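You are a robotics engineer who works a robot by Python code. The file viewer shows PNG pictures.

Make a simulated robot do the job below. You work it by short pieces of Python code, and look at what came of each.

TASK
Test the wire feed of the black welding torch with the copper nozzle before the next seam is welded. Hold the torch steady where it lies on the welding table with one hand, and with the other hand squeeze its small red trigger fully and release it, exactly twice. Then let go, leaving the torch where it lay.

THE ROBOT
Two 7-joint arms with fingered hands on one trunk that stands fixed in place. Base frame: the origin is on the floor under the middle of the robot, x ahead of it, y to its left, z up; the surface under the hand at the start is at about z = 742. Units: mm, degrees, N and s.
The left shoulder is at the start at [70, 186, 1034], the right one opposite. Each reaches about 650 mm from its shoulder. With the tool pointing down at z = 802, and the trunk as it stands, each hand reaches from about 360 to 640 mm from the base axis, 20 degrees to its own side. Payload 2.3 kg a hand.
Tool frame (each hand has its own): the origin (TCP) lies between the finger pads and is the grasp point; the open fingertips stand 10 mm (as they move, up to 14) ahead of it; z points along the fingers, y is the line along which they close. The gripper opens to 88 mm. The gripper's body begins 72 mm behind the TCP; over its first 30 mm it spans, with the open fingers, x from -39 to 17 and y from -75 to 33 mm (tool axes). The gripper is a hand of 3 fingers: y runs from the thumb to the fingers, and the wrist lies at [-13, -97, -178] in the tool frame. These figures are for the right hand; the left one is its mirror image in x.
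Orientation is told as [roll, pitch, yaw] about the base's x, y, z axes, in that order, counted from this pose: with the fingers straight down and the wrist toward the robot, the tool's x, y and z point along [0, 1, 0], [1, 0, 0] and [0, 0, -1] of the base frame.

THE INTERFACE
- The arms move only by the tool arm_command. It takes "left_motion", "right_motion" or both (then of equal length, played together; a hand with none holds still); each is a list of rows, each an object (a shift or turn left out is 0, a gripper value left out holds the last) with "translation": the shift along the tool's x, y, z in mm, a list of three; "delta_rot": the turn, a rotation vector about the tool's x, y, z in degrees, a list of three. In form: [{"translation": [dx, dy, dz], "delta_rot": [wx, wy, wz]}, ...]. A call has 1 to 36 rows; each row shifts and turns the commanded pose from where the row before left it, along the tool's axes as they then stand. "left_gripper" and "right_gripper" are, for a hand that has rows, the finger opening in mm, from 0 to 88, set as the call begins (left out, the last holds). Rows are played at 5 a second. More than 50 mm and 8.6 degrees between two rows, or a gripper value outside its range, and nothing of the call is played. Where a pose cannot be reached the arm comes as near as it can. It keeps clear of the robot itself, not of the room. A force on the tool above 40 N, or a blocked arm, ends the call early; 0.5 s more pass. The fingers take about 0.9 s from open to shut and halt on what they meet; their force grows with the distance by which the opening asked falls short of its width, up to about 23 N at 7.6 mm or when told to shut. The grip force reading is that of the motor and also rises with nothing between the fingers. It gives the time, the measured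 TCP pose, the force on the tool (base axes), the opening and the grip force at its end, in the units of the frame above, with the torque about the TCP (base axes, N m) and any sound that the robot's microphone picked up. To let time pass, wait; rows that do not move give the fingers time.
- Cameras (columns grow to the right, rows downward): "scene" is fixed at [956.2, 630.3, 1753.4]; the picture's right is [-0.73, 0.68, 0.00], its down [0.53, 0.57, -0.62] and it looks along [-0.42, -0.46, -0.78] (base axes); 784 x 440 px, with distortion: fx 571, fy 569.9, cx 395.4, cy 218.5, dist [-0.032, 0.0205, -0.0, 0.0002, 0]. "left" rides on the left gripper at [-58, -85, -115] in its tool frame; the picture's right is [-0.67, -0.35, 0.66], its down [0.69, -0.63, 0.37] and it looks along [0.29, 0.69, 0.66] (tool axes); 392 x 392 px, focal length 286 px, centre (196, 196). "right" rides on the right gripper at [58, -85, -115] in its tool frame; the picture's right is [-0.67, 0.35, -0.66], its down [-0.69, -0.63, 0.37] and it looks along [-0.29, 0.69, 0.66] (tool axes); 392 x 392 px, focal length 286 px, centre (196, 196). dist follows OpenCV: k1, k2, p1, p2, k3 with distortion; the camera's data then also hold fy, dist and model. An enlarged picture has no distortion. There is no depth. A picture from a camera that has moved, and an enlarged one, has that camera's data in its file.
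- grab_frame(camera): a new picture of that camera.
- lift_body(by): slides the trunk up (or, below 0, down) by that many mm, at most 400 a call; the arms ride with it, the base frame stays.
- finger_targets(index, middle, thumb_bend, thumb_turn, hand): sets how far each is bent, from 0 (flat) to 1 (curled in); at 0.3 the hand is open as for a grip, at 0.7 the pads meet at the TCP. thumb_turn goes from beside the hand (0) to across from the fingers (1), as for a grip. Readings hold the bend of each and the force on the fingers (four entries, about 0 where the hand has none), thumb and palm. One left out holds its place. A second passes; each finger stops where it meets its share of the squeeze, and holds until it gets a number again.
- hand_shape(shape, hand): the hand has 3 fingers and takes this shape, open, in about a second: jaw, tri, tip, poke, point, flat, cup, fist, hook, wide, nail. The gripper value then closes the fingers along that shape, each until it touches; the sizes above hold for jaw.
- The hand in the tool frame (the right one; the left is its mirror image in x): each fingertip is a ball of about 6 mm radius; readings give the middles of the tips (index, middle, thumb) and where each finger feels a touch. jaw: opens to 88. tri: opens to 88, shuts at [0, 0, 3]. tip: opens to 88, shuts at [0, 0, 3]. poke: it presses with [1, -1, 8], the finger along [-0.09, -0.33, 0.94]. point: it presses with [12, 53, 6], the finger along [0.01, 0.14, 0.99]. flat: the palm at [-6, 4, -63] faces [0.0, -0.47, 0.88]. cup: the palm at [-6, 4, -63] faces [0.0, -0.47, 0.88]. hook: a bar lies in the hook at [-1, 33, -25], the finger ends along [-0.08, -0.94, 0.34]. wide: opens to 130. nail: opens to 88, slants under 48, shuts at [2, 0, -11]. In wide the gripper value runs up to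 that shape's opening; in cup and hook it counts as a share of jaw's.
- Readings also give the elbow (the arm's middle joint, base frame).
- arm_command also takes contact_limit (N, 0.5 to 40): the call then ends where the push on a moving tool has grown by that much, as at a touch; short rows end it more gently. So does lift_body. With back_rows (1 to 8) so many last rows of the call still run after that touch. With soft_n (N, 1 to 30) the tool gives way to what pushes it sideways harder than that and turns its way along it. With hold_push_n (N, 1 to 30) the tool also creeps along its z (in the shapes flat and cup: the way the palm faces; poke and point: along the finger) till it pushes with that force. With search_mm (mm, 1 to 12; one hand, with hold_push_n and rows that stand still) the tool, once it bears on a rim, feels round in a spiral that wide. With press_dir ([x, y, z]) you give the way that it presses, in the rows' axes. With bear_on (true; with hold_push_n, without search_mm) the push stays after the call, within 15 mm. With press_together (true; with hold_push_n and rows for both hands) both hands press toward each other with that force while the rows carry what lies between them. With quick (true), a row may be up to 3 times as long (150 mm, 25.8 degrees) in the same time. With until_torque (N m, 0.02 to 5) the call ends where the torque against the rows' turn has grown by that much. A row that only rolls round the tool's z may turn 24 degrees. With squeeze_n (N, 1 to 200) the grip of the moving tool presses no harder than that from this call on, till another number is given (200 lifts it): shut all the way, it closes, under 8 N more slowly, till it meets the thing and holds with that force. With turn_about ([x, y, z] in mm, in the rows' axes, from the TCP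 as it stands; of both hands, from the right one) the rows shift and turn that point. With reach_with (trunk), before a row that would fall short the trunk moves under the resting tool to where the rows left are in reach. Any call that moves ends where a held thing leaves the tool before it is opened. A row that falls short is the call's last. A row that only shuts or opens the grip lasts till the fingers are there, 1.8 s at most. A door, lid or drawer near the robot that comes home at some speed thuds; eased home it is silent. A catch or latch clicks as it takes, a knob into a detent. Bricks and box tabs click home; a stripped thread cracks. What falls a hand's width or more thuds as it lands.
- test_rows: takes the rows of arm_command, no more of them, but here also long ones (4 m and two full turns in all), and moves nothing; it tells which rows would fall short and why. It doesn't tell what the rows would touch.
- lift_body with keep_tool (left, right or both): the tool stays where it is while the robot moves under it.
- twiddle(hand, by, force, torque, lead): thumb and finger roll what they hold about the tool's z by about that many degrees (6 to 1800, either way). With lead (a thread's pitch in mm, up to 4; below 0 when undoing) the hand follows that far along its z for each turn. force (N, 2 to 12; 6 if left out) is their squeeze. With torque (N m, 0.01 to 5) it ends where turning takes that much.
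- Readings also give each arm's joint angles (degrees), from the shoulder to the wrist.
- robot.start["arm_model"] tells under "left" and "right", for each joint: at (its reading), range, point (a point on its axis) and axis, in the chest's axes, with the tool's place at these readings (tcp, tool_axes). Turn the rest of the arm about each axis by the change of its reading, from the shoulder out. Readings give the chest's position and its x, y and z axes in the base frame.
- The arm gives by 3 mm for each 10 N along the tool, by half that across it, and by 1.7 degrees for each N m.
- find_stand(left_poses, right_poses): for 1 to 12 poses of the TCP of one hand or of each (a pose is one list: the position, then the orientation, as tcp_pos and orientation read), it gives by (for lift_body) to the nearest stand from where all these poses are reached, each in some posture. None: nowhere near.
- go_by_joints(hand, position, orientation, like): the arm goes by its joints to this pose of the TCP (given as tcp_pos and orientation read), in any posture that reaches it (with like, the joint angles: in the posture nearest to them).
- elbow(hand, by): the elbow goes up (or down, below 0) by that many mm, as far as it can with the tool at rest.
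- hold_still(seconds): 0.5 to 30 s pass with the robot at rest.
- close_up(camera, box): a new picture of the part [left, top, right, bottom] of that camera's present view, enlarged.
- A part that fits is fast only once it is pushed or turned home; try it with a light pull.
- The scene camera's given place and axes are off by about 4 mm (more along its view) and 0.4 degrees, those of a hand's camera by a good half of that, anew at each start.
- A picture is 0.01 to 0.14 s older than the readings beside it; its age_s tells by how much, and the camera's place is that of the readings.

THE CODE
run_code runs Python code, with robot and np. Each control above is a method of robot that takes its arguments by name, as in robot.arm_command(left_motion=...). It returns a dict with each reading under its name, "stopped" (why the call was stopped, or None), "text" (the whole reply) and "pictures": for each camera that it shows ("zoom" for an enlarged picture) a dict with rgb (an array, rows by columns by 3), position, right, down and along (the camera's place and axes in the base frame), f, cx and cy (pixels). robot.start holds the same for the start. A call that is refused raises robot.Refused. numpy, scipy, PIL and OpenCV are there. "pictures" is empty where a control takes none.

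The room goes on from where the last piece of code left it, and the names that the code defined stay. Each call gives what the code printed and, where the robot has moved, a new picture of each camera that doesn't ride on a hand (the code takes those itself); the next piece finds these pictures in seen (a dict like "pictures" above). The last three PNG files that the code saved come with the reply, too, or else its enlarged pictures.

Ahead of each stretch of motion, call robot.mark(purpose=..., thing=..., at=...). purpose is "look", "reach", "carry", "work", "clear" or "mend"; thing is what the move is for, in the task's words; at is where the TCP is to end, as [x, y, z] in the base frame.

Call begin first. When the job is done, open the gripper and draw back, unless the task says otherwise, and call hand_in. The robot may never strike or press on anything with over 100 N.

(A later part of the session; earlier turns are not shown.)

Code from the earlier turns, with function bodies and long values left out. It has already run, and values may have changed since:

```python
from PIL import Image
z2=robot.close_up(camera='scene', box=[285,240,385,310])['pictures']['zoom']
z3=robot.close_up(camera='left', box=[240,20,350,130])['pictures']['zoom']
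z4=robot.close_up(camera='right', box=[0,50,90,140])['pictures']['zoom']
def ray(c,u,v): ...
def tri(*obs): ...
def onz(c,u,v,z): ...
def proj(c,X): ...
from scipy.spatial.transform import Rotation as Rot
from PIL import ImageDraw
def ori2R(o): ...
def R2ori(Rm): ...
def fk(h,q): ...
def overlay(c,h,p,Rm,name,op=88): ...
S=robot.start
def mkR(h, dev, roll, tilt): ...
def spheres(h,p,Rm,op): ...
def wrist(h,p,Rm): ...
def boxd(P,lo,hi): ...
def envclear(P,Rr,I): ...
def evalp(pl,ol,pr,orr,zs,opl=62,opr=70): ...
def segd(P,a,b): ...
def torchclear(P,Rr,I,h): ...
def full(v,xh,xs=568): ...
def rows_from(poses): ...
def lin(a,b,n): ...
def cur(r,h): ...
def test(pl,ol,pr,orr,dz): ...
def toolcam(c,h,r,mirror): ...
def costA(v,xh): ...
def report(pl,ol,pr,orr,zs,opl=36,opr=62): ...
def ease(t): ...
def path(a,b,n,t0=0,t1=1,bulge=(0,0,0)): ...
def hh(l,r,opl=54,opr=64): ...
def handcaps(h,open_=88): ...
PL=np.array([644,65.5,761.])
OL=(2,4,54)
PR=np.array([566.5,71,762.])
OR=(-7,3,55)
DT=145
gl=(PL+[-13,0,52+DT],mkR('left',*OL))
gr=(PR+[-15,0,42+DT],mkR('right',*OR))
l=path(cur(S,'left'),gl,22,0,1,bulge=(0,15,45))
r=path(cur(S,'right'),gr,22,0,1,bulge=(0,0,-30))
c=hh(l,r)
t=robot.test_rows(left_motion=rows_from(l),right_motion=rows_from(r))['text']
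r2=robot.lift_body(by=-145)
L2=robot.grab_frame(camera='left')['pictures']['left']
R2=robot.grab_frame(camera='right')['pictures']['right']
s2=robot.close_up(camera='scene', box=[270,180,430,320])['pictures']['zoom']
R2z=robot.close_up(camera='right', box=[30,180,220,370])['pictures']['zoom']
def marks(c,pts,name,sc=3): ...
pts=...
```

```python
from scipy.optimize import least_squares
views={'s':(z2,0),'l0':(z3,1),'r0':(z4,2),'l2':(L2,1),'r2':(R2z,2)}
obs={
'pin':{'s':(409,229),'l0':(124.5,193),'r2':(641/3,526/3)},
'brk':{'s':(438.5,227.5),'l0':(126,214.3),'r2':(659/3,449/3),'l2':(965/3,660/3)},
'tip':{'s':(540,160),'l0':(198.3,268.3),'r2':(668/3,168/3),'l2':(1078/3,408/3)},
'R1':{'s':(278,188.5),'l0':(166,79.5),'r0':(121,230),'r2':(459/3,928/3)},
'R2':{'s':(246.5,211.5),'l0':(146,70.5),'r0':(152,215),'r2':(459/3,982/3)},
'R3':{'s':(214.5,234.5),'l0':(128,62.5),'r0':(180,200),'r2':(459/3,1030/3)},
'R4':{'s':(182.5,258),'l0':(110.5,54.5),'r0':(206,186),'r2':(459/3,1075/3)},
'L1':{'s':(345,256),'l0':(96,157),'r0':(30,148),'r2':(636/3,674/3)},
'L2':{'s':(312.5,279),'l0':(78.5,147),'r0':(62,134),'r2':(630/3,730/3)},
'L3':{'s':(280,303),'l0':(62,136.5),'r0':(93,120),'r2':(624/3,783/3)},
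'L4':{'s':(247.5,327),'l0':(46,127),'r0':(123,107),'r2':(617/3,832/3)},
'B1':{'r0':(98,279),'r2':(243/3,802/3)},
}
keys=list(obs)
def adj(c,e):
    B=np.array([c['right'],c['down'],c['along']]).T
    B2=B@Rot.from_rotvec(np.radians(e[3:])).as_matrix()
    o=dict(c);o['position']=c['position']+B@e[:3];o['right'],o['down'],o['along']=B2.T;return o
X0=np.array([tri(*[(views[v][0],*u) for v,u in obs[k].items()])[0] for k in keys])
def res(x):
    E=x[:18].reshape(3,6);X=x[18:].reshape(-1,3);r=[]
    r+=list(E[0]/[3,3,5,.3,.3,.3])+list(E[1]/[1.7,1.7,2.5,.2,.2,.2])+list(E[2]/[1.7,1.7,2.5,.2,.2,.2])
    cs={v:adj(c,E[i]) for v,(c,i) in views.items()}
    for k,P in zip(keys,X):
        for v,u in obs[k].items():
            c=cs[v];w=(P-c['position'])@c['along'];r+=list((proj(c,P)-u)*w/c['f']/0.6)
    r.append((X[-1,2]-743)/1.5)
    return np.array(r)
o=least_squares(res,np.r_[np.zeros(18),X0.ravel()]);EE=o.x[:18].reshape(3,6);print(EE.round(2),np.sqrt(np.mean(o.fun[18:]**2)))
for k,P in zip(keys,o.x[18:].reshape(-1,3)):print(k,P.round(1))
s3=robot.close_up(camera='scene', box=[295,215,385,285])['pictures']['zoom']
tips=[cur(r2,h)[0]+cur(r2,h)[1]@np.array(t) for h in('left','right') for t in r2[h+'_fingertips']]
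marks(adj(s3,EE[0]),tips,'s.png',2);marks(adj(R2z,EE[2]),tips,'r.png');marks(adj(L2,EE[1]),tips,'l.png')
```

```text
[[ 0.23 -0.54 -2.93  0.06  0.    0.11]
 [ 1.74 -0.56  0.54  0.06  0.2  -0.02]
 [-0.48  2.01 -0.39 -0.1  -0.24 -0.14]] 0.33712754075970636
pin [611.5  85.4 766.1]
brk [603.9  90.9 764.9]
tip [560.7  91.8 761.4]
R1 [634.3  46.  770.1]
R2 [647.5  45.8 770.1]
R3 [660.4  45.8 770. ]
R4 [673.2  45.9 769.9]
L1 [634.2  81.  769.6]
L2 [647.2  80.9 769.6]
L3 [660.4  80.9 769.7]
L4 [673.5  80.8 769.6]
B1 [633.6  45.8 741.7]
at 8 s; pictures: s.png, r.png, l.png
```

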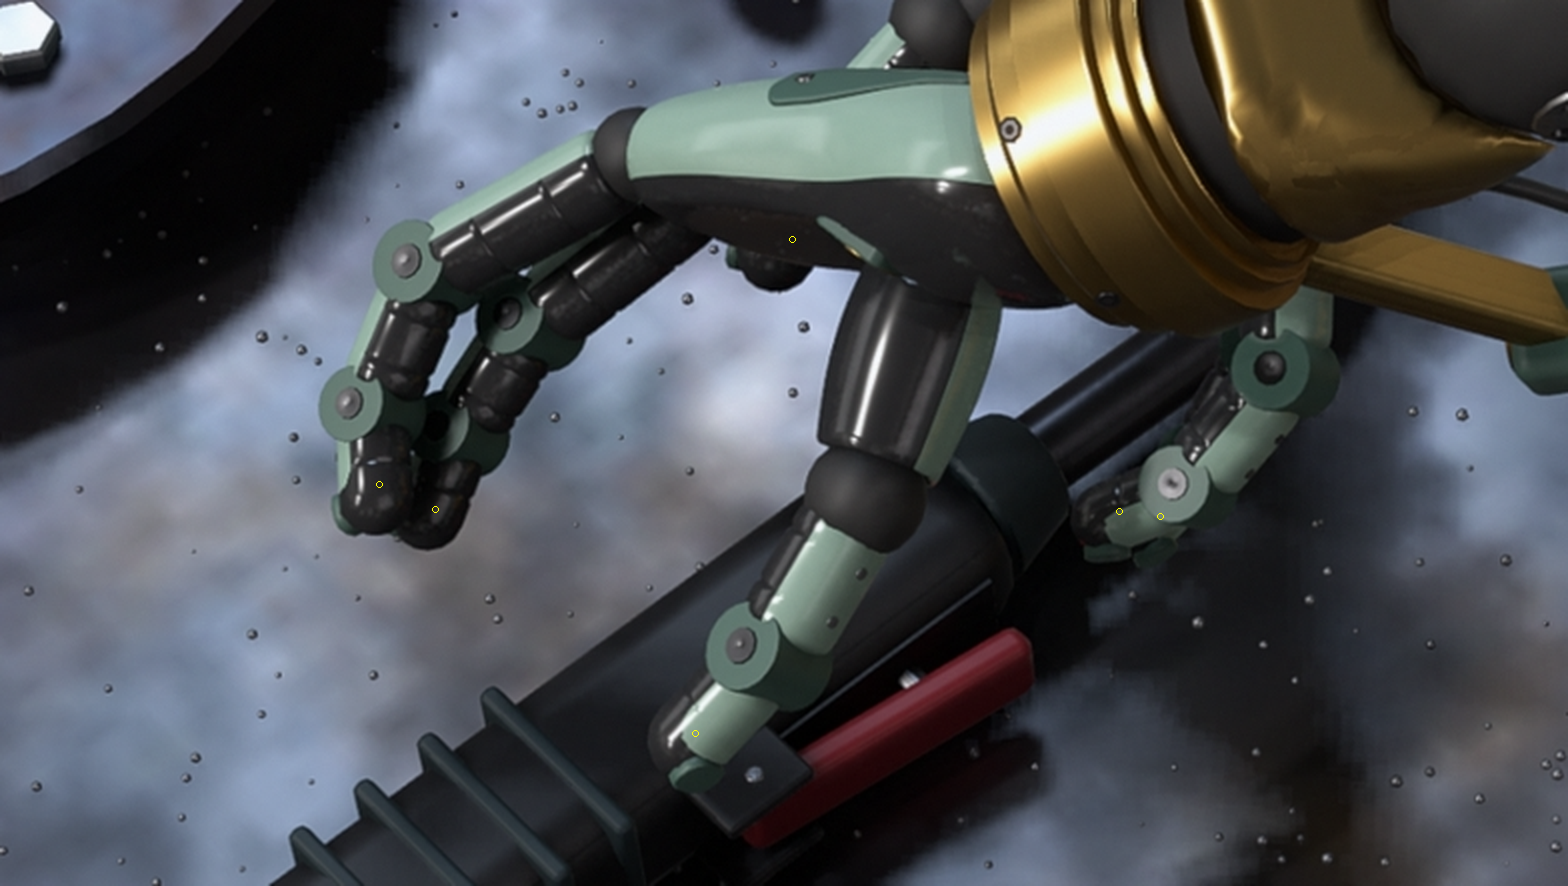

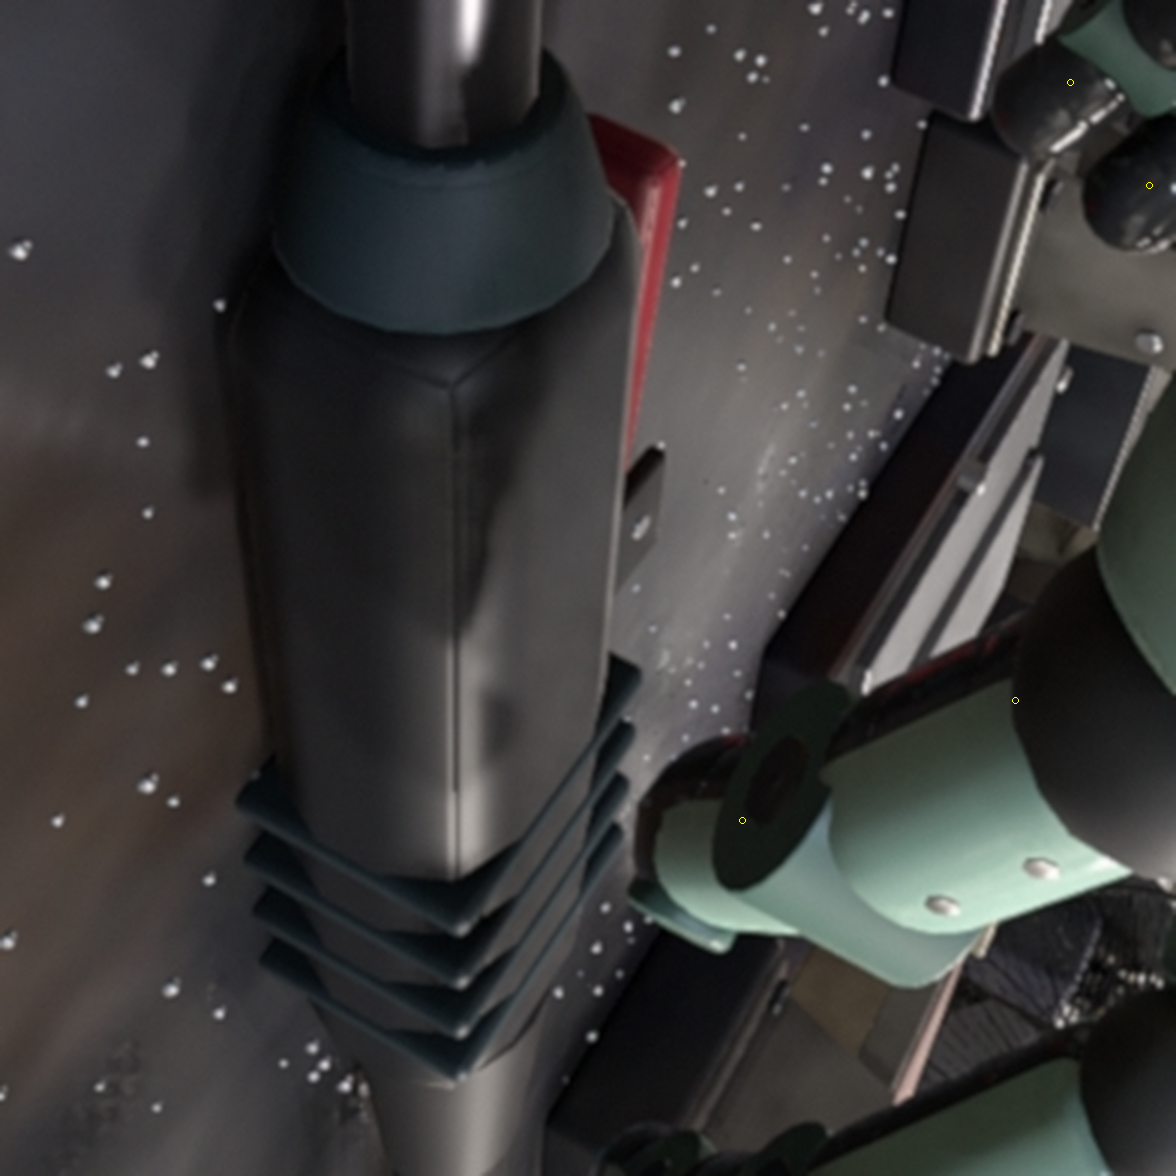

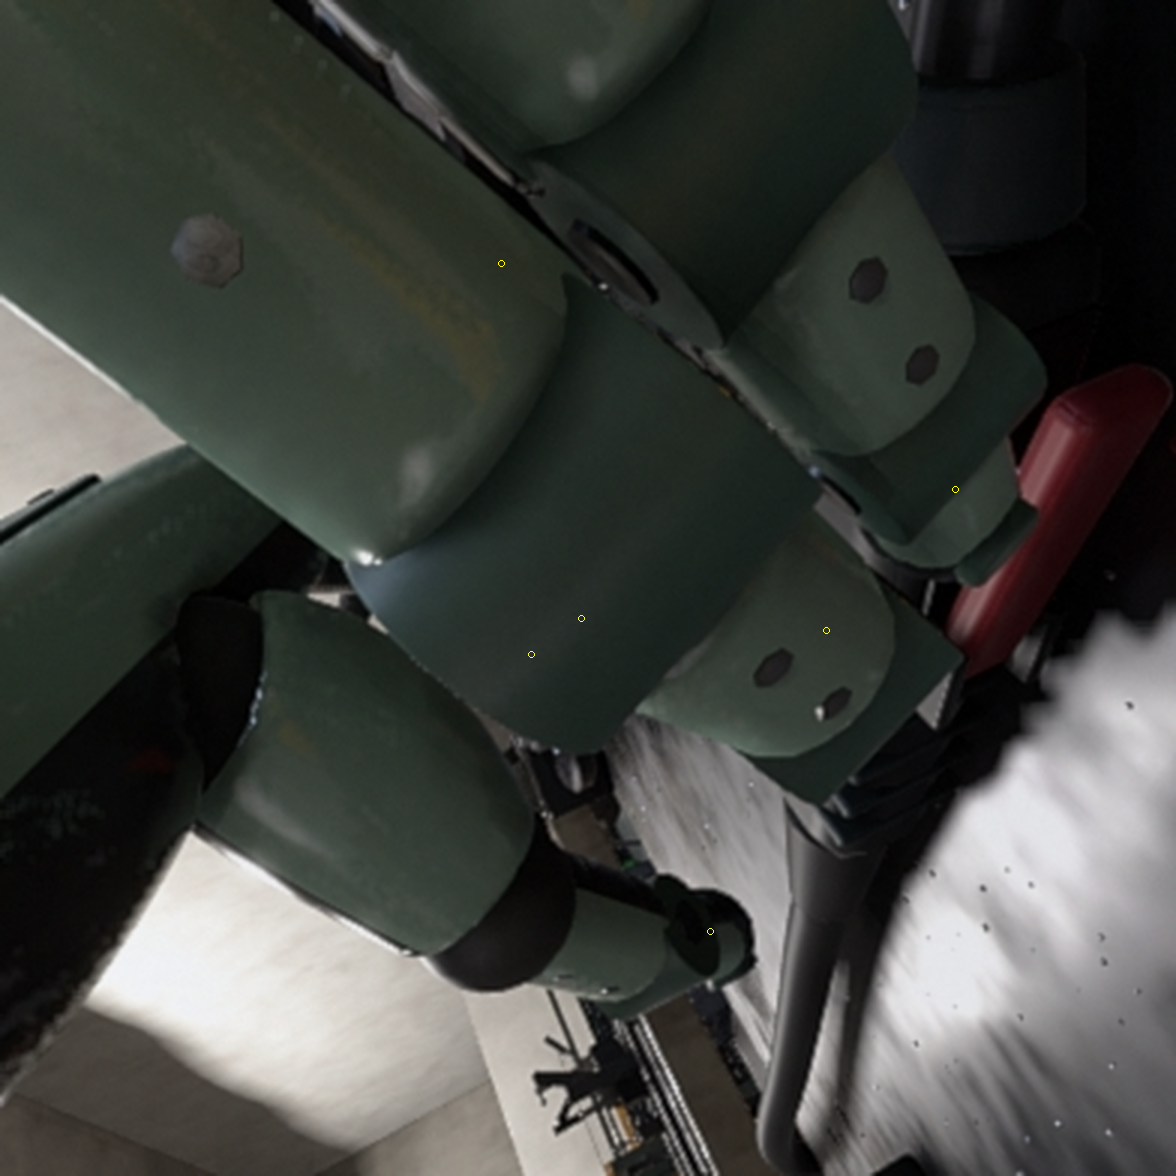

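```python
PL=np.array([644.5,63.6,759.8]);PR=np.array([566.5,68.8,760.3])
report(PL,OL,PR,OR,888,opl=56,opr=64)
a=cur(r2,'left');b=cur(r2,'right')
l=lin(a,(PL,a[1]),10);r=lin(b,(PR,b[1]),10)
t=robot.test_rows(left_motion=rows_from(l),right_motion=rows_from(r))['text'];print(t)
if t.startswith('every'):
    robot.mark(purpose='reach',thing='welding torch handle (left hand) and its red trigger (right hand)',at=PL.tolist())
    r3=robot.arm_command(left_motion=rows_from(l),right_motion=rows_from(r),contact_limit=6)
    print(r3['text'])
    def look(r):
        global Lk,Rk,sk
        Lk=robot.grab_frame(camera='left')['pictures']['left'];Rk=robot.grab_frame(camera='right')['pictures']['right']
        sk=robot.close_up(camera='scene', box=[285,225,385,305])['pictures']['zoom']
        Image.fromarray(Lk['rgb']).resize((784,784),Image.LANCZOS).save('l.png')
        Image.fromarray(Rk['rgb']).resize((784,784),Image.LANCZOS).save('r.png')
        Image.fromarray(sk['rgb']).resize((1568,886),Image.LANCZOS).save('s.png')
        for h in('left','right'): print(h,[(cur(r,h)[0]+cur(r,h)[1]@np.array(t)).round(1).tolist() for t in r[h+'_fingertips']])
    look(r3)
```

```text
pairs [(('cuff', 'palmB'), np.float64(9.0)), (('cuff', 'mProx'), np.float64(10.0)), (('palmA', 'tDist'), np.float64(12.8)), (('stalk', 'mProx'), np.float64(13.6))]
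 reach 436.8 399.1 [505. 148. 881.] [440. -38. 878.]
  left cam [503. 147. 786.] nozzle 100.6 neck 41.2 bolts 116.9 bracket 0.8 tips [[647.3, 30.3, 750.1], [655.5, 29.8, 761.4], [647.9, 97.9, 758.9]]
  right cam [440. -36. 783.] nozzle 26.4 neck 16.3 bolts 10.0 bracket 29.6 tips [[566.0, 96.5, 750.7], [573.9, 98.1, 762.2], [575.6, 41.5, 757.8]]
every row is in reach
left fingertips at the last pose, as now bent (base frame): [[647.0, 32.0, 751.0], [655.0, 30.0, 762.0], [647.0, 99.0, 760.0]]
right fingertips at the last pose, as now bent (base frame): [[563.0, 107.0, 752.0], [571.0, 109.0, 764.0], [575.0, 29.0, 761.0]]
time: 11.3
left_tcp_pos: [646.2, 64.2, 758.9]
left_orientation: [54.0, 4.0, -87.9]
left_ft_force: [0.7, 0.2, 0.0]
left_wrist_torque: [-0.02, 0.0, 0.03]
left_gripper_width: 56.9
left_grasp_force: 0.1
left_shape: jaw
left_bend: [0.45, 0.45, 0.44, 0.99]
left_finger forces: [0.0, 0.1, 0.1, 0.0, 0.1, 0.0]
left_fingertips: [[-4.5, 32.8, 4.4], [9.3, 34.8, 3.5], [0.5, -34.7, 3.4]]
left_joint angles: [93.5, 11.3, 75.1, 35.2, -47.0, -29.4, -104.6]
left_elbow: [300.2, 208.0, 896.0]
right_tcp_pos: [567.3, 69.5, 759.4]
right_orientation: [-54.7, 3.3, 96.9]
right_ft_force: [0.0, 0.2, 0.5]
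right_wrist_torque: [-0.01, 0.01, 0.0]
right_gripper_width: 64.5
right_grasp_force: 0.0
right_shape: jaw
right_bend: [0.4, 0.4, 0.41, 0.99]
right_finger forces: [0.0, 0.0, 0.0, 0.1, 0.0, 0.0]
right_fingertips: [[5.1, 39.2, 2.5], [-8.9, 38.2, 3.5], [0.7, -40.3, 1.6]]
right_joint angles: [113.4, -1.7, 41.6, 66.2, 30.5, -3.2, -145.2]
right_elbow: [282.3, -161.0, 965.5]
left joints allow a turn about the tool's z of: [0.0, -40.0]
right joints allow a turn about the tool's z of: [110.0, -40.0]
trunk travel left (down, up): [-447.0, 393.0]
chest position: [6.3, 0.9, 890.9]
chest axes: [[1.0, 0.0, -0.0067], [0.0, 1.0, -0.0008], [0.0067, 0.0008, 1.0]]
left [[648.3, 32.0, 750.4], [655.8, 29.4, 761.9], [648.0, 99.0, 759.7]]
right [[561.7, 107.9, 751.5], [570.6, 108.6, 762.4], [573.0, 29.6, 760.2]]
at 11 s; pictures: scene, l.png, r.png, s.png
```

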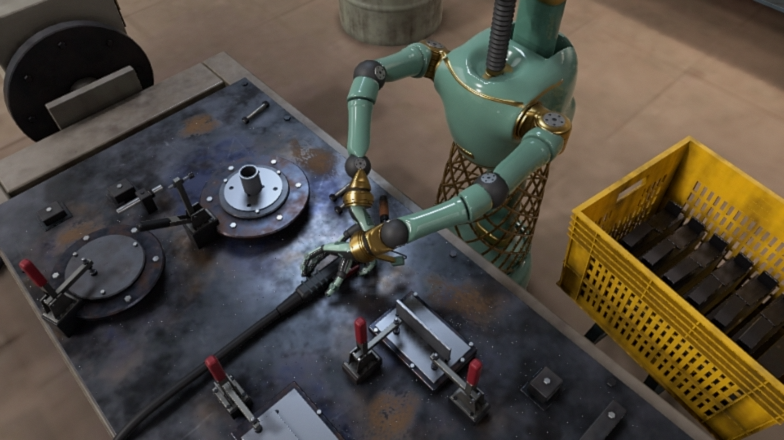

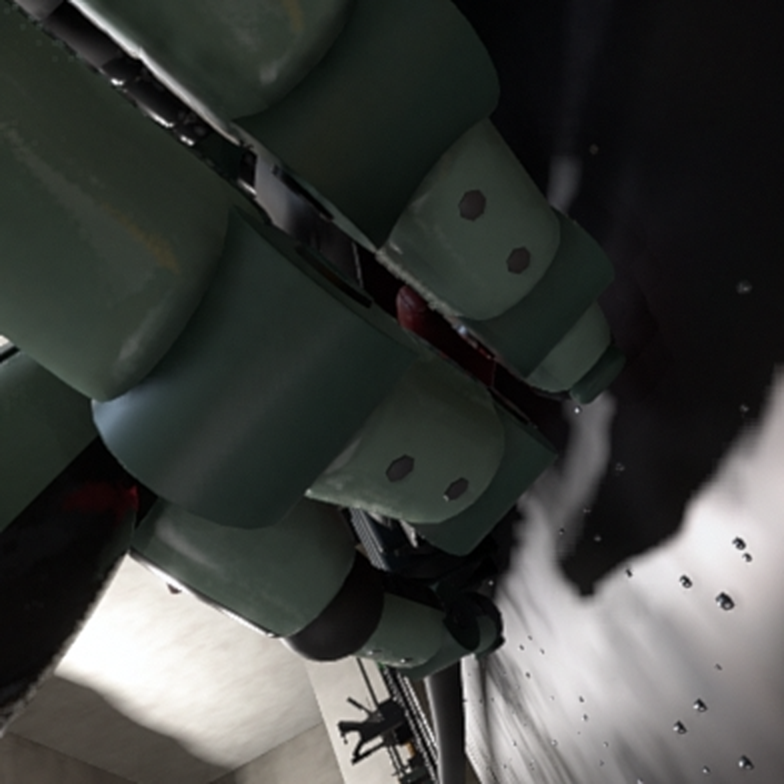

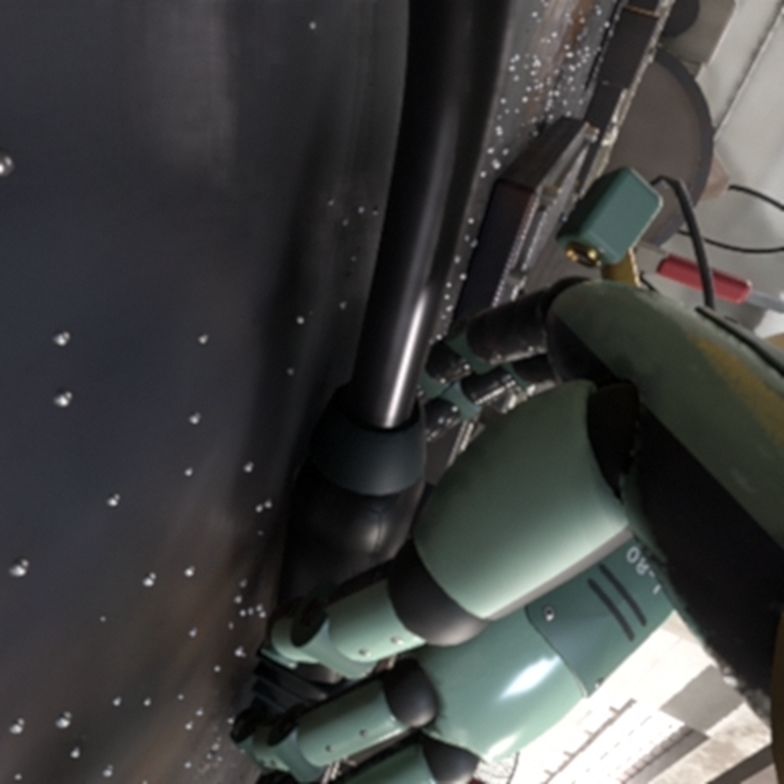

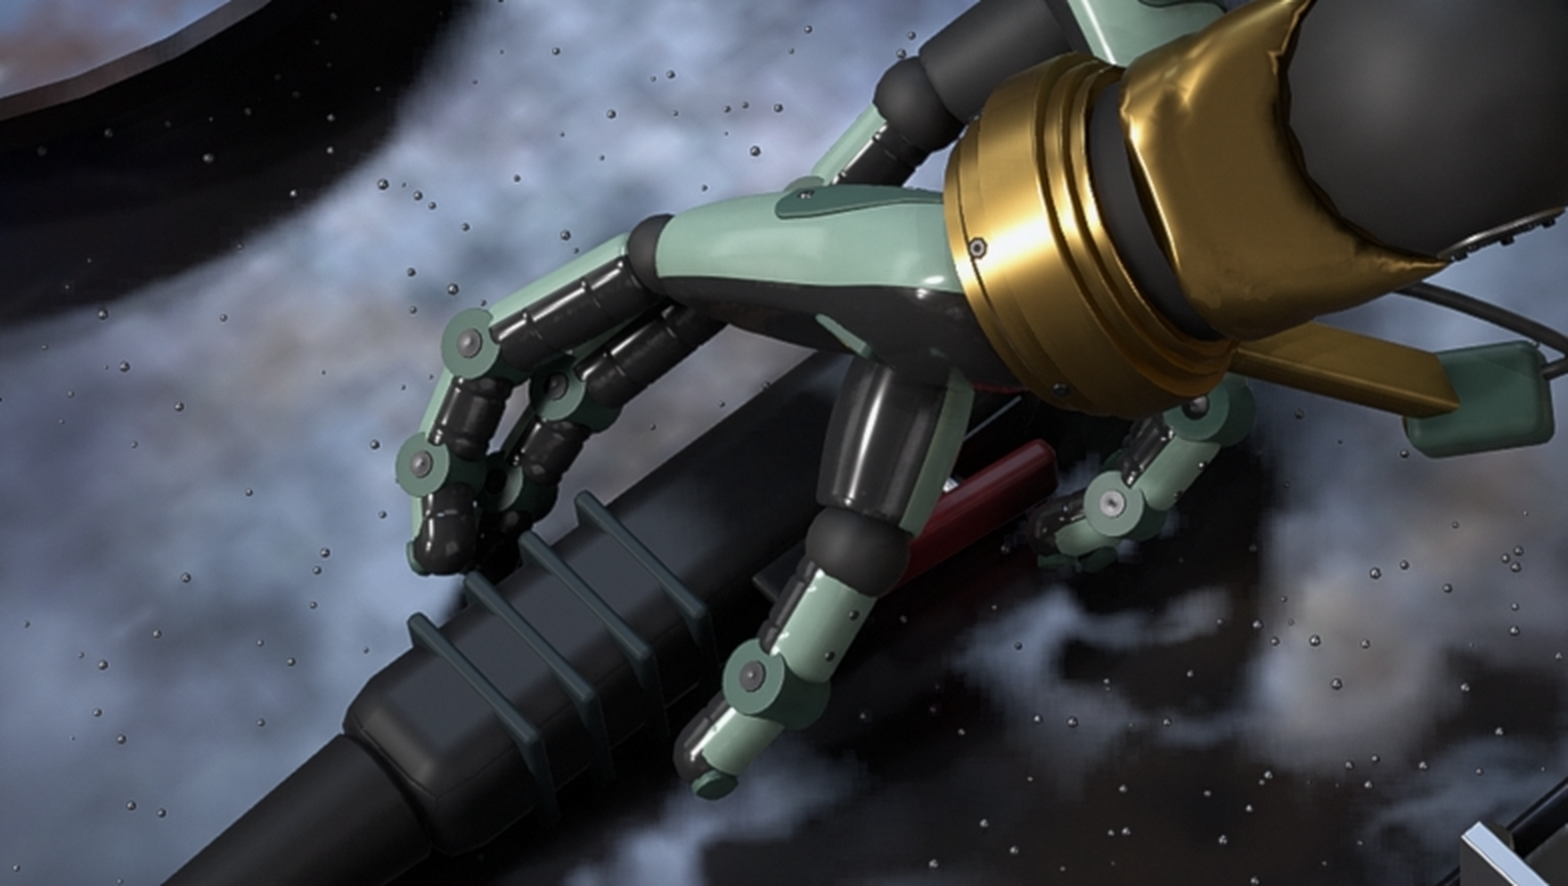

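```python
Z={'translation':[0,0,0],'delta_rot':[0,0,0]}
robot.mark(purpose='work',thing='hold the welding torch steady by its handle',at=r3['left_tcp_pos'])
r4=robot.arm_command(left_motion=[Z]*3,left_gripper=0,squeeze_n=16)
print(r4['text']);look(r4)
```

```text
time: 13.3
left_tcp_pos: [646.2, 64.3, 758.7]
left_orientation: [53.9, 3.9, -87.8]
left_ft_force: [0.5, -0.5, 0.3]
left_mean force: [0.53, -0.62, 0.21]
left_wrist_torque: [-0.01, 0.0, -0.04]
left_gripper_width: 28.0
left_grasp_force: 16.2
left_shape: jaw
left_bend: [0.56, 0.57, 0.55, 1.0]
left_finger forces: [10.9, 4.8, 0.0, 0.0, 14.8, 0.0]
left_fingertips: [[-3.8, 19.4, 4.2], [8.9, 18.9, 3.3], [0.1, -23.0, 2.5]]
left_touch: [[-5.6, 16.9, 4.1], [9.2, 17.0, 2.9], [-0.1, -19.3, 2.0]]
left_joint angles: [93.7, 11.7, 74.9, 35.9, -47.1, -29.1, -104.2]
left_elbow: [299.0, 206.5, 897.5]
right_tcp_pos: [567.5, 69.4, 759.3]
right_orientation: [-54.7, 3.0, 96.8]
right_ft_force: [0.1, 0.6, -0.4]
right_mean force: [0.0, 0.11, -0.05]
right_wrist_torque: [-0.01, 0.01, 0.01]
right_gripper_width: 64.5
right_grasp_force: 0.1
right_shape: jaw
right_bend: [0.4, 0.4, 0.41, 0.99]
right_finger forces: [0.0, 0.1, 0.0, 0.0, 0.0, 0.1]
right_fingertips: [[5.1, 39.2, 2.5], [-8.9, 38.2, 3.5], [0.7, -40.3, 1.6]]
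right_joint angles: [113.5, -1.6, 41.7, 66.4, 30.5, -3.1, -145.2]
right_elbow: [282.3, -161.0, 965.5]
left joints allow a turn about the tool's z of: [0.0, -40.0]
trunk travel left (down, up): [-447.0, 393.0]
chest position: [7.7, 0.2, 890.5]
chest axes: [[1.0, -0.0001, -0.0074], [0.0001, 1.0, -0.0006], [0.0074, 0.0006, 1.0]]
left [[648.1, 45.4, 751.8], [654.8, 45.4, 762.6], [647.4, 87.4, 758.9]]
right [[562.0, 107.9, 751.6], [570.9, 108.5, 762.5], [573.2, 29.5, 759.9]]
at 13 s; pictures: scene, l.png, r.png, s.png
```

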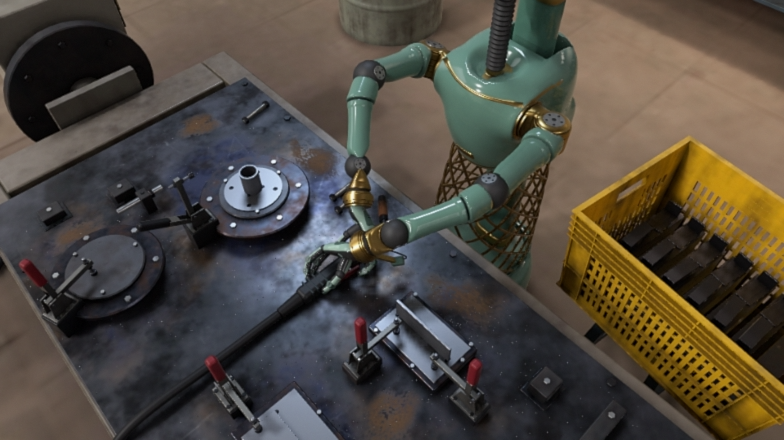

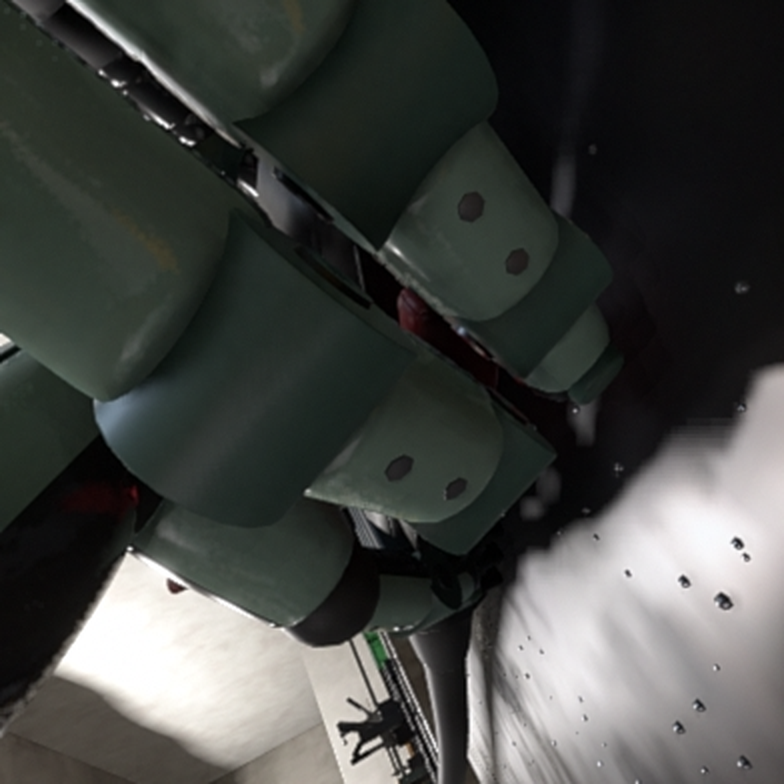

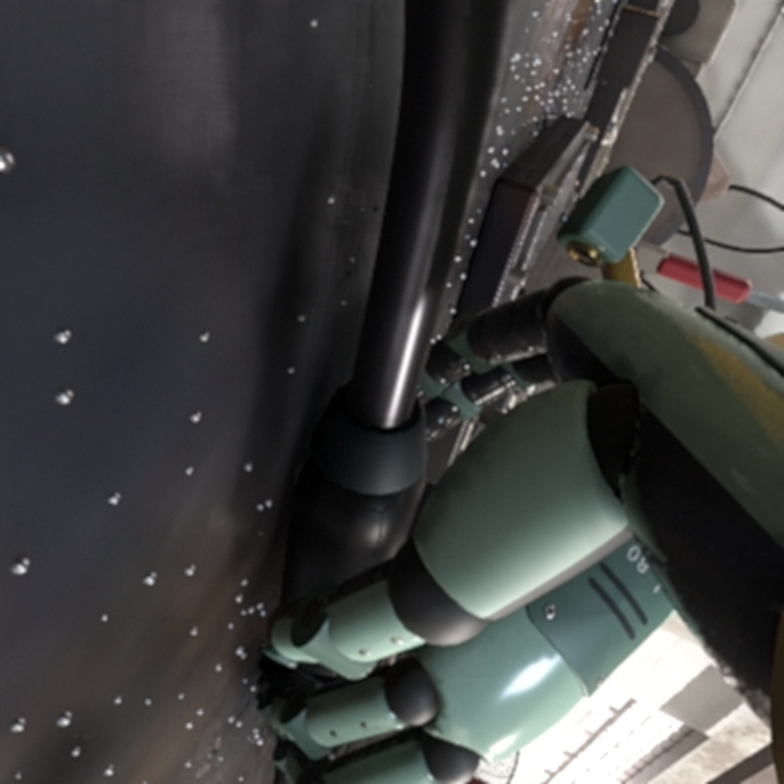

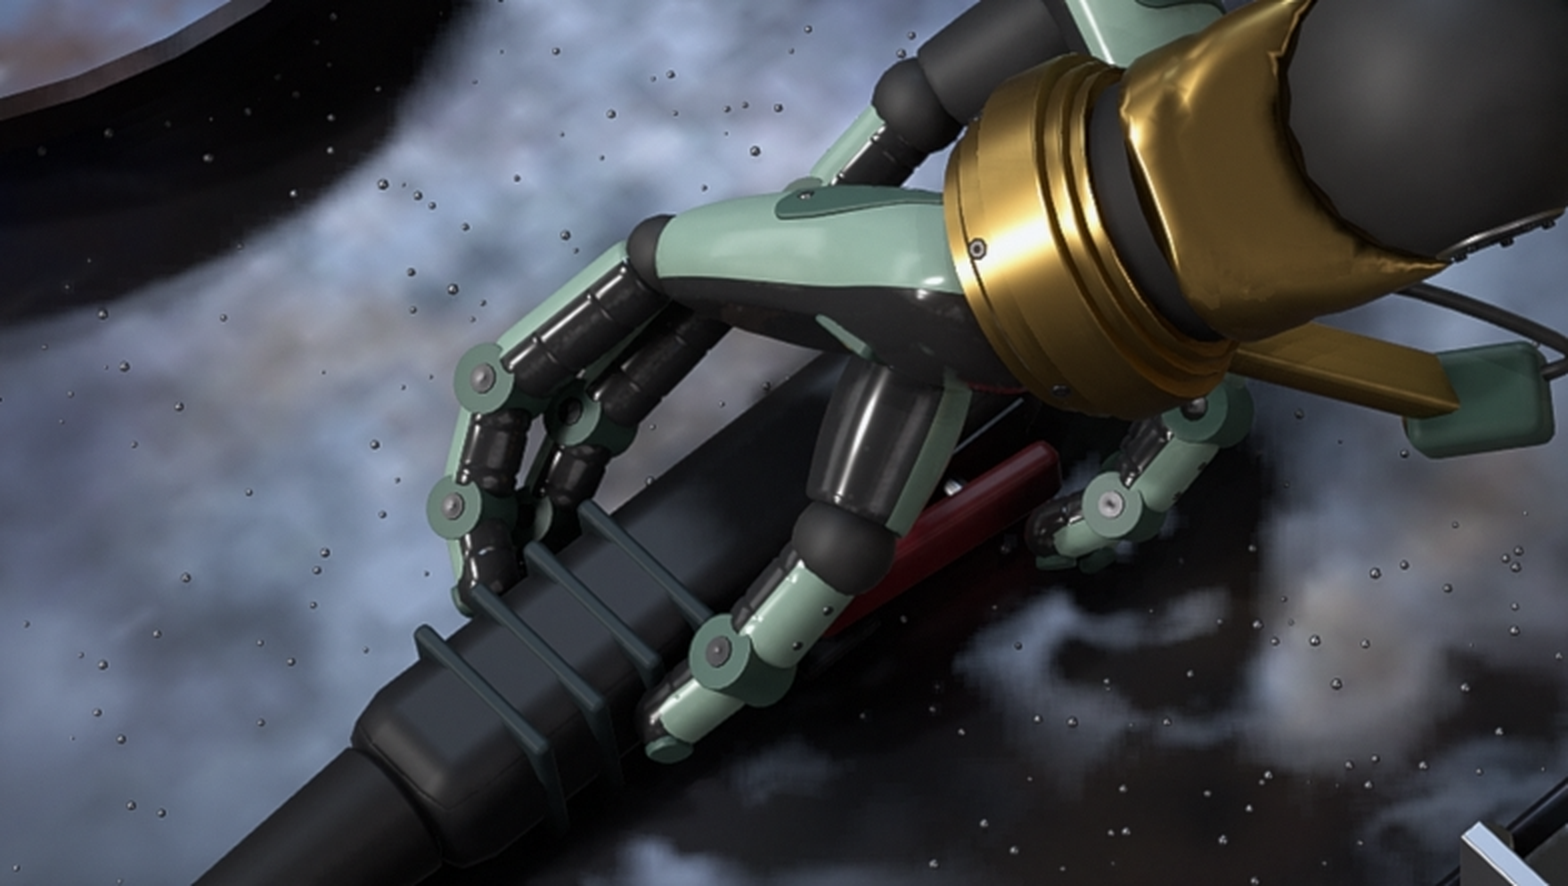

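```python
sb0=robot.close_up(camera='scene', box=[335,255,365,285])['pictures']['zoom']
robot.mark(purpose='work',thing='squeeze the red trigger, first time',at=r4['right_tcp_pos'])
r5=robot.arm_command(right_motion=[Z]*4,right_gripper=0,squeeze_n=200)
print(r5['text']);look(r5)
sb1=robot.close_up(camera='scene', box=[335,255,365,285])['pictures']['zoom']
Image.fromarray(np.vstack([sb0['rgb'],sb1['rgb']])).save('r.png')
```

```text
time: 15.3
left_tcp_pos: [646.2, 64.7, 758.7]
left_orientation: [54.0, 3.8, -87.9]
left_ft_force: [1.7, 1.1, 0.3]
left_mean force: [0.87, -0.39, -0.06]
left_wrist_torque: [0.0, 0.0, -0.05]
left_gripper_width: 27.1
left_grasp_force: 15.9
left_shape: jaw
left_bend: [0.57, 0.57, 0.55, 1.0]
left_finger forces: [10.7, 4.7, 0.1, 0.0, 16.2, 0.1]
left_fingertips: [[-3.8, 19.4, 4.2], [8.9, 18.9, 3.3], [0.1, -23.0, 2.5]]
left_touch: [[-5.3, 17.0, 4.0], [9.2, 16.2, 2.8], [0.4, -18.0, 1.6]]
left_joint angles: [93.7, 11.8, 74.8, 36.2, -47.1, -29.0, -104.1]
left_elbow: [296.0, 208.6, 898.6]
right_tcp_pos: [567.2, 69.3, 759.3]
right_orientation: [-54.8, 3.2, 96.9]
right_ft_force: [-1.5, -1.2, -0.2]
right_mean force: [-0.23, -0.16, 0.02]
right_wrist_torque: [-0.01, 0.01, -0.02]
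right_gripper_width: 35.2
right_grasp_force: 16.4
right_shape: jaw
right_bend: [0.51, 0.52, 0.55, 1.0]
right_finger forces: [8.6, 5.8, 0.0, 0.0, 15.7, 0.0]
right_fingertips: [[5.1, 27.2, 2.5], [-9.0, 26.4, 2.9], [-0.5, -25.3, 2.8]]
right_touch: [[4.9, 24.5, 3.2], [-9.2, 22.1, 2.9], [-0.2, -21.3, 3.1]]
right_joint angles: [113.6, -1.6, 41.6, 66.5, 30.5, -3.0, -145.2]
right_elbow: [286.2, -162.3, 968.2]
right joints allow a turn about the tool's z of: [110.0, -40.0]
trunk travel left (down, up): [-447.0, 393.0]
chest position: [7.8, 0.3, 890.6]
chest axes: [[1.0, -0.0001, -0.0075], [0.0001, 1.0, -0.0006], [0.0075, 0.0006, 1.0]]
heard: click
left [[648.1, 45.8, 751.9], [654.8, 45.8, 762.7], [647.4, 87.8, 758.8]]
right [[563.1, 95.8, 752.2], [571.5, 96.7, 763.5], [572.8, 44.5, 759.5]]
at 15 s; pictures: scene, l.png, s.png, r.png
```

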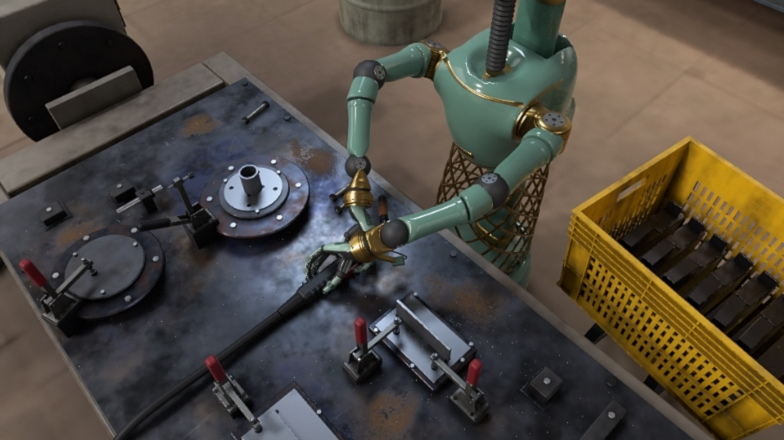

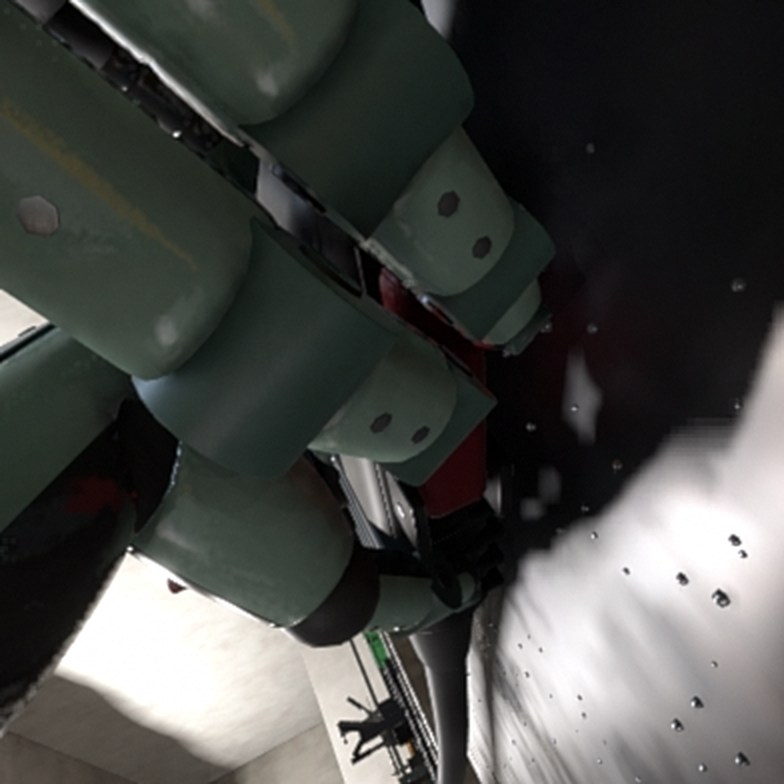

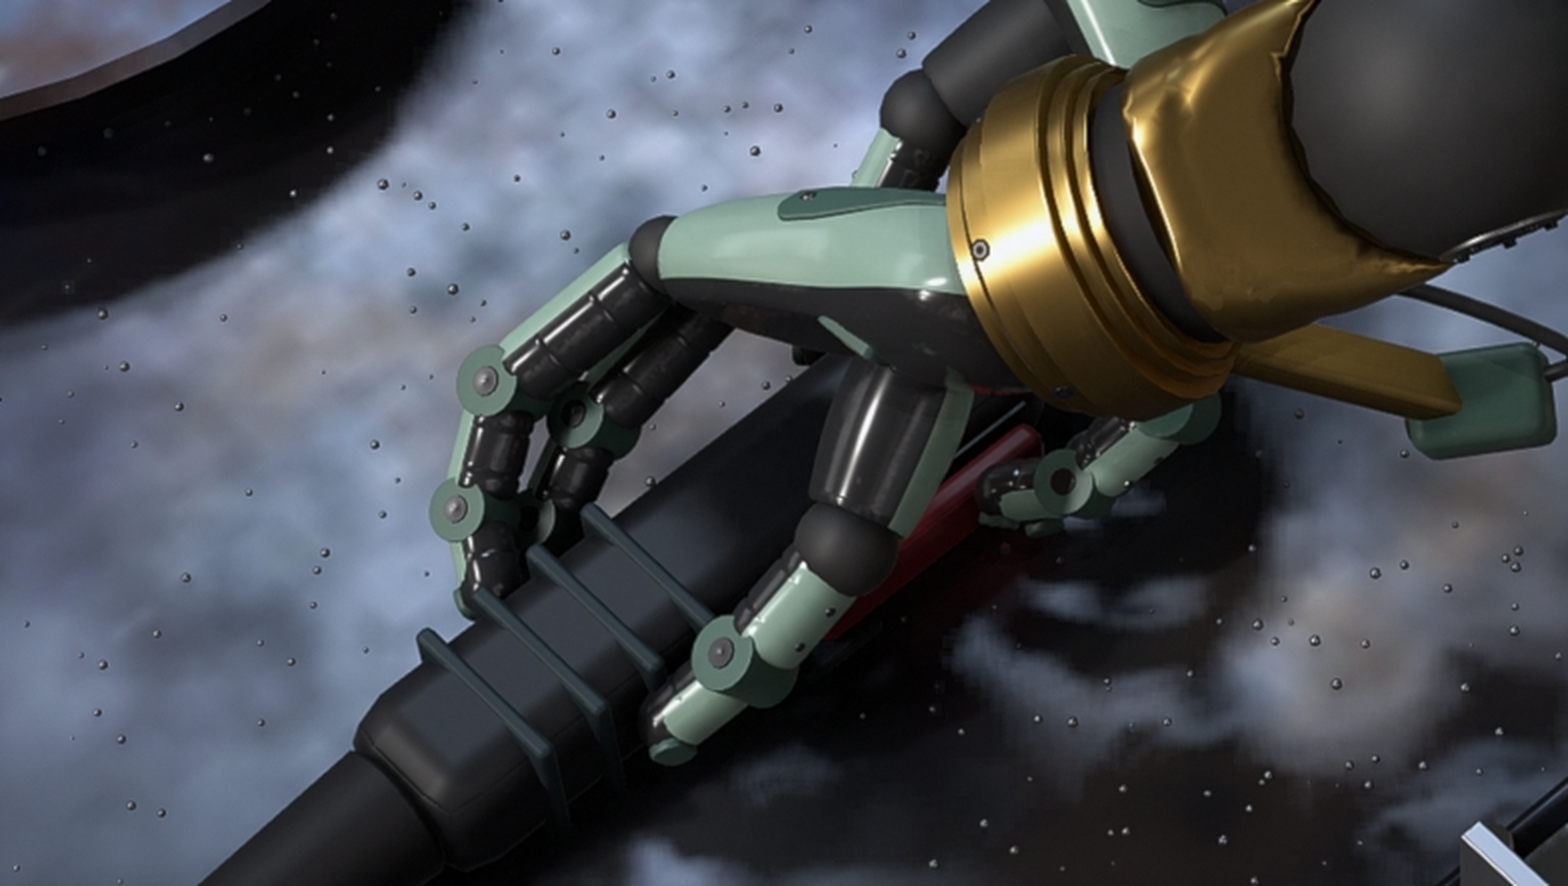

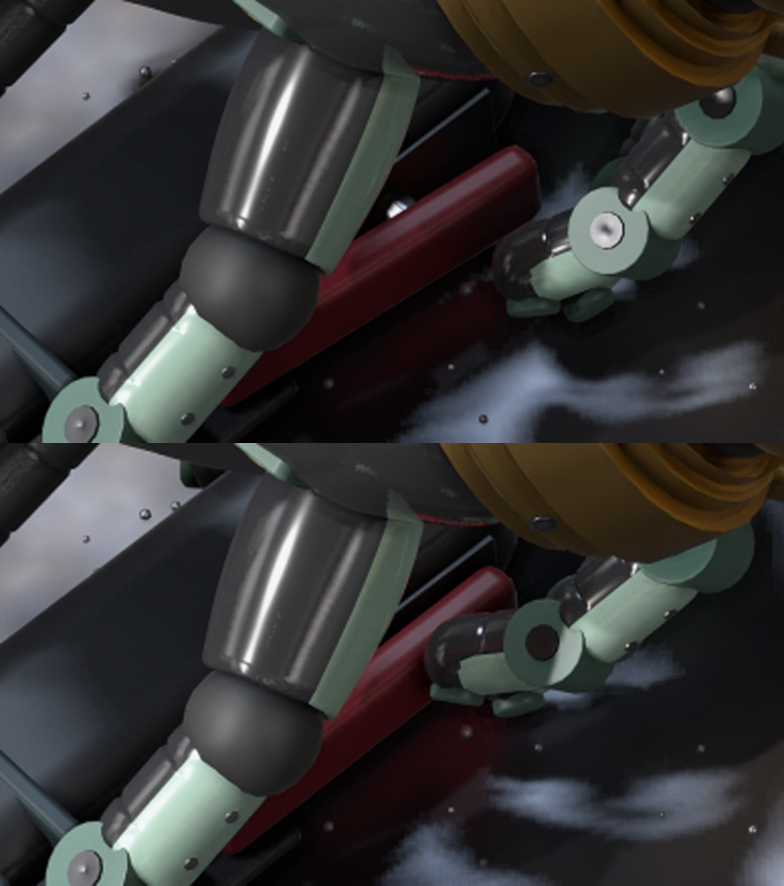

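```python
robot.mark(purpose='work',thing='release the red trigger, first time',at=r5['right_tcp_pos'])
r6=robot.arm_command(right_motion=[Z]*3,right_gripper=62)
print(r6['text'])
sb2=robot.close_up(camera='scene', box=[335,255,365,285])['pictures']['zoom']
Image.fromarray(np.vstack([sb0['rgb'],sb2['rgb']])).save('r.png')
```

```text
time: 16.9
left_tcp_pos: [646.3, 64.5, 758.7]
left_orientation: [54.0, 3.8, -87.9]
left_ft_force: [2.2, 1.5, 0.7]
left_mean force: [2.17, 0.52, -0.09]
left_wrist_torque: [-0.07, -0.02, 0.0]
left_gripper_width: 27.9
left_grasp_force: 15.9
left_shape: jaw
left_bend: [0.57, 0.57, 0.55, 1.0]
left_finger forces: [11.4, 4.6, 0.0, 0.0, 16.5, 0.0]
left_fingertips: [[-4.6, 19.7, 3.9], [8.9, 18.9, 3.3], [0.1, -23.0, 2.5]]
left_touch: [[-4.7, 17.6, 4.0], [9.6, 16.6, 4.0], [0.2, -19.8, 2.4]]
left_joint angles: [93.7, 11.7, 74.8, 36.2, -47.1, -28.9, -104.0]
left_elbow: [296.0, 208.6, 898.6]
right_tcp_pos: [569.4, 68.2, 758.4]
right_orientation: [-54.8, 3.2, 96.9]
right_ft_force: [0.4, 0.5, 0.1]
right_mean force: [-0.61, 0.09, -0.12]
right_wrist_torque: [0.04, 0.01, -0.03]
right_gripper_width: 61.3
right_grasp_force: 0.1
right_shape: jaw
right_bend: [0.42, 0.41, 0.42, 0.99]
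right_finger forces: [0.0, 0.0, 0.1, 0.0, 0.0, 0.0]
right_fingertips: [[4.9, 38.6, 3.0], [-9.4, 37.9, 2.3], [-0.2, -38.5, 2.2]]
right_joint angles: [113.4, -1.7, 41.6, 66.2, 30.5, -3.2, -145.2]
right_elbow: [286.7, -162.7, 966.8]
right joints allow a turn about the tool's z of: [110.0, -40.0]
trunk travel left (down, up): [-447.0, 393.0]
chest position: [7.9, 0.6, 890.6]
chest axes: [[1.0, -0.0001, -0.0077], [0.0001, 1.0, -0.001], [0.0077, 0.001, 1.0]]
at 17 s; pictures: scene, r.png
```

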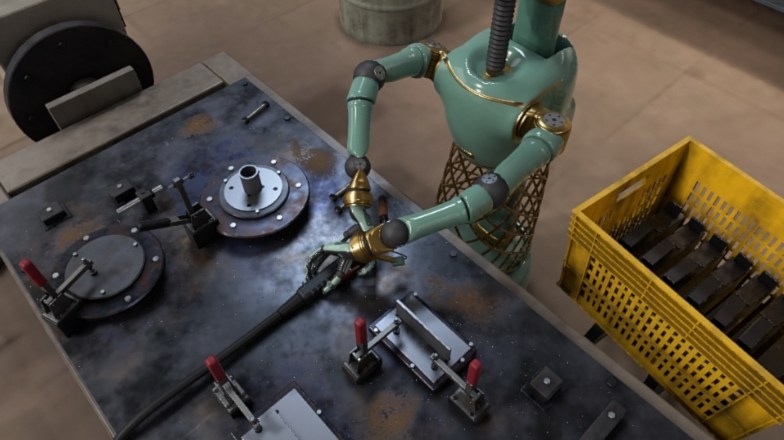

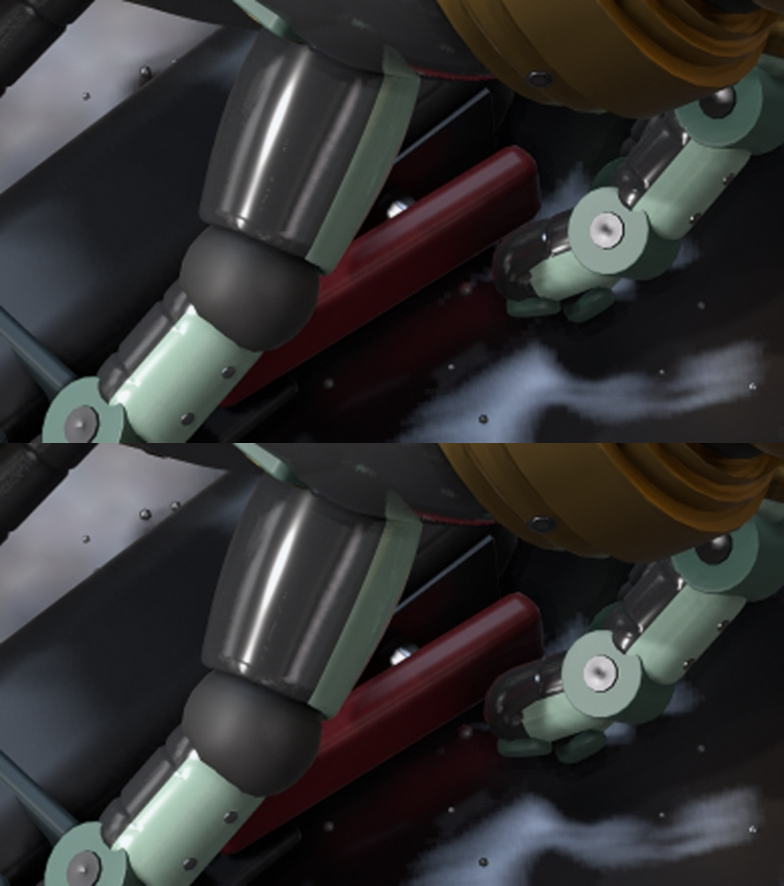

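```python
robot.mark(purpose='work',thing='squeeze the red trigger, second time',at=r6['right_tcp_pos'])
r7=robot.arm_command(right_motion=[Z]*4,right_gripper=0)
print(r7['text'])
sb3=robot.close_up(camera='scene', box=[335,255,365,285])['pictures']['zoom']
Image.fromarray(np.vstack([sb1['rgb'],sb3['rgb']])).save('r.png')
```

```text
time: 19.1
left_tcp_pos: [646.2, 64.2, 758.7]
left_orientation: [54.0, 3.8, -87.9]
left_ft_force: [2.9, 0.9, -0.2]
left_mean force: [1.99, 0.31, 0.01]
left_wrist_torque: [-0.03, -0.03, -0.02]
left_gripper_width: 27.7
left_grasp_force: 15.8
left_shape: jaw
left_bend: [0.57, 0.57, 0.55, 1.0]
left_finger forces: [11.1, 4.5, 0.1, 0.0, 16.7, 0.0]
left_fingertips: [[-4.6, 19.7, 3.9], [8.9, 18.9, 3.3], [0.1, -23.0, 2.5]]
left_touch: [[-5.6, 17.0, 4.1], [9.2, 16.0, 3.2], [-0.5, -20.1, 1.4]]
left_joint angles: [93.7, 11.7, 74.9, 36.1, -47.1, -29.0, -104.1]
left_elbow: [296.0, 208.6, 898.6]
right_tcp_pos: [567.8, 67.0, 758.5]
right_orientation: [-54.9, 3.1, 96.9]
right_ft_force: [-0.8, -1.3, 0.7]
right_mean force: [-0.19, -0.28, 0.05]
right_wrist_torque: [0.07, -0.02, -0.07]
right_gripper_width: 35.6
right_grasp_force: 22.5
right_shape: jaw
right_bend: [0.5, 0.52, 0.55, 1.0]
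right_finger forces: [13.7, 7.1, 0.1, 0.0, 22.6, 0.0]
right_fingertips: [[5.3, 27.2, 3.6], [-8.5, 26.6, 3.0], [0.8, -23.5, 3.1]]
right_touch: [[6.2, 23.6, 3.0], [-8.9, 23.7, 3.8], [-0.9, -19.5, 2.9]]
right_joint angles: [113.4, -1.6, 41.7, 66.3, 30.5, -3.0, -145.2]
right_elbow: [286.7, -162.7, 966.8]
right joints allow a turn about the tool's z of: [110.0, -40.0]
trunk travel left (down, up): [-447.0, 393.0]
chest position: [7.8, 0.2, 890.6]
chest axes: [[1.0, -0.0002, -0.0076], [0.0001, 1.0, -0.0005], [0.0076, 0.0005, 1.0]]
heard: click
at 19 s; pictures: scene, r.png
```

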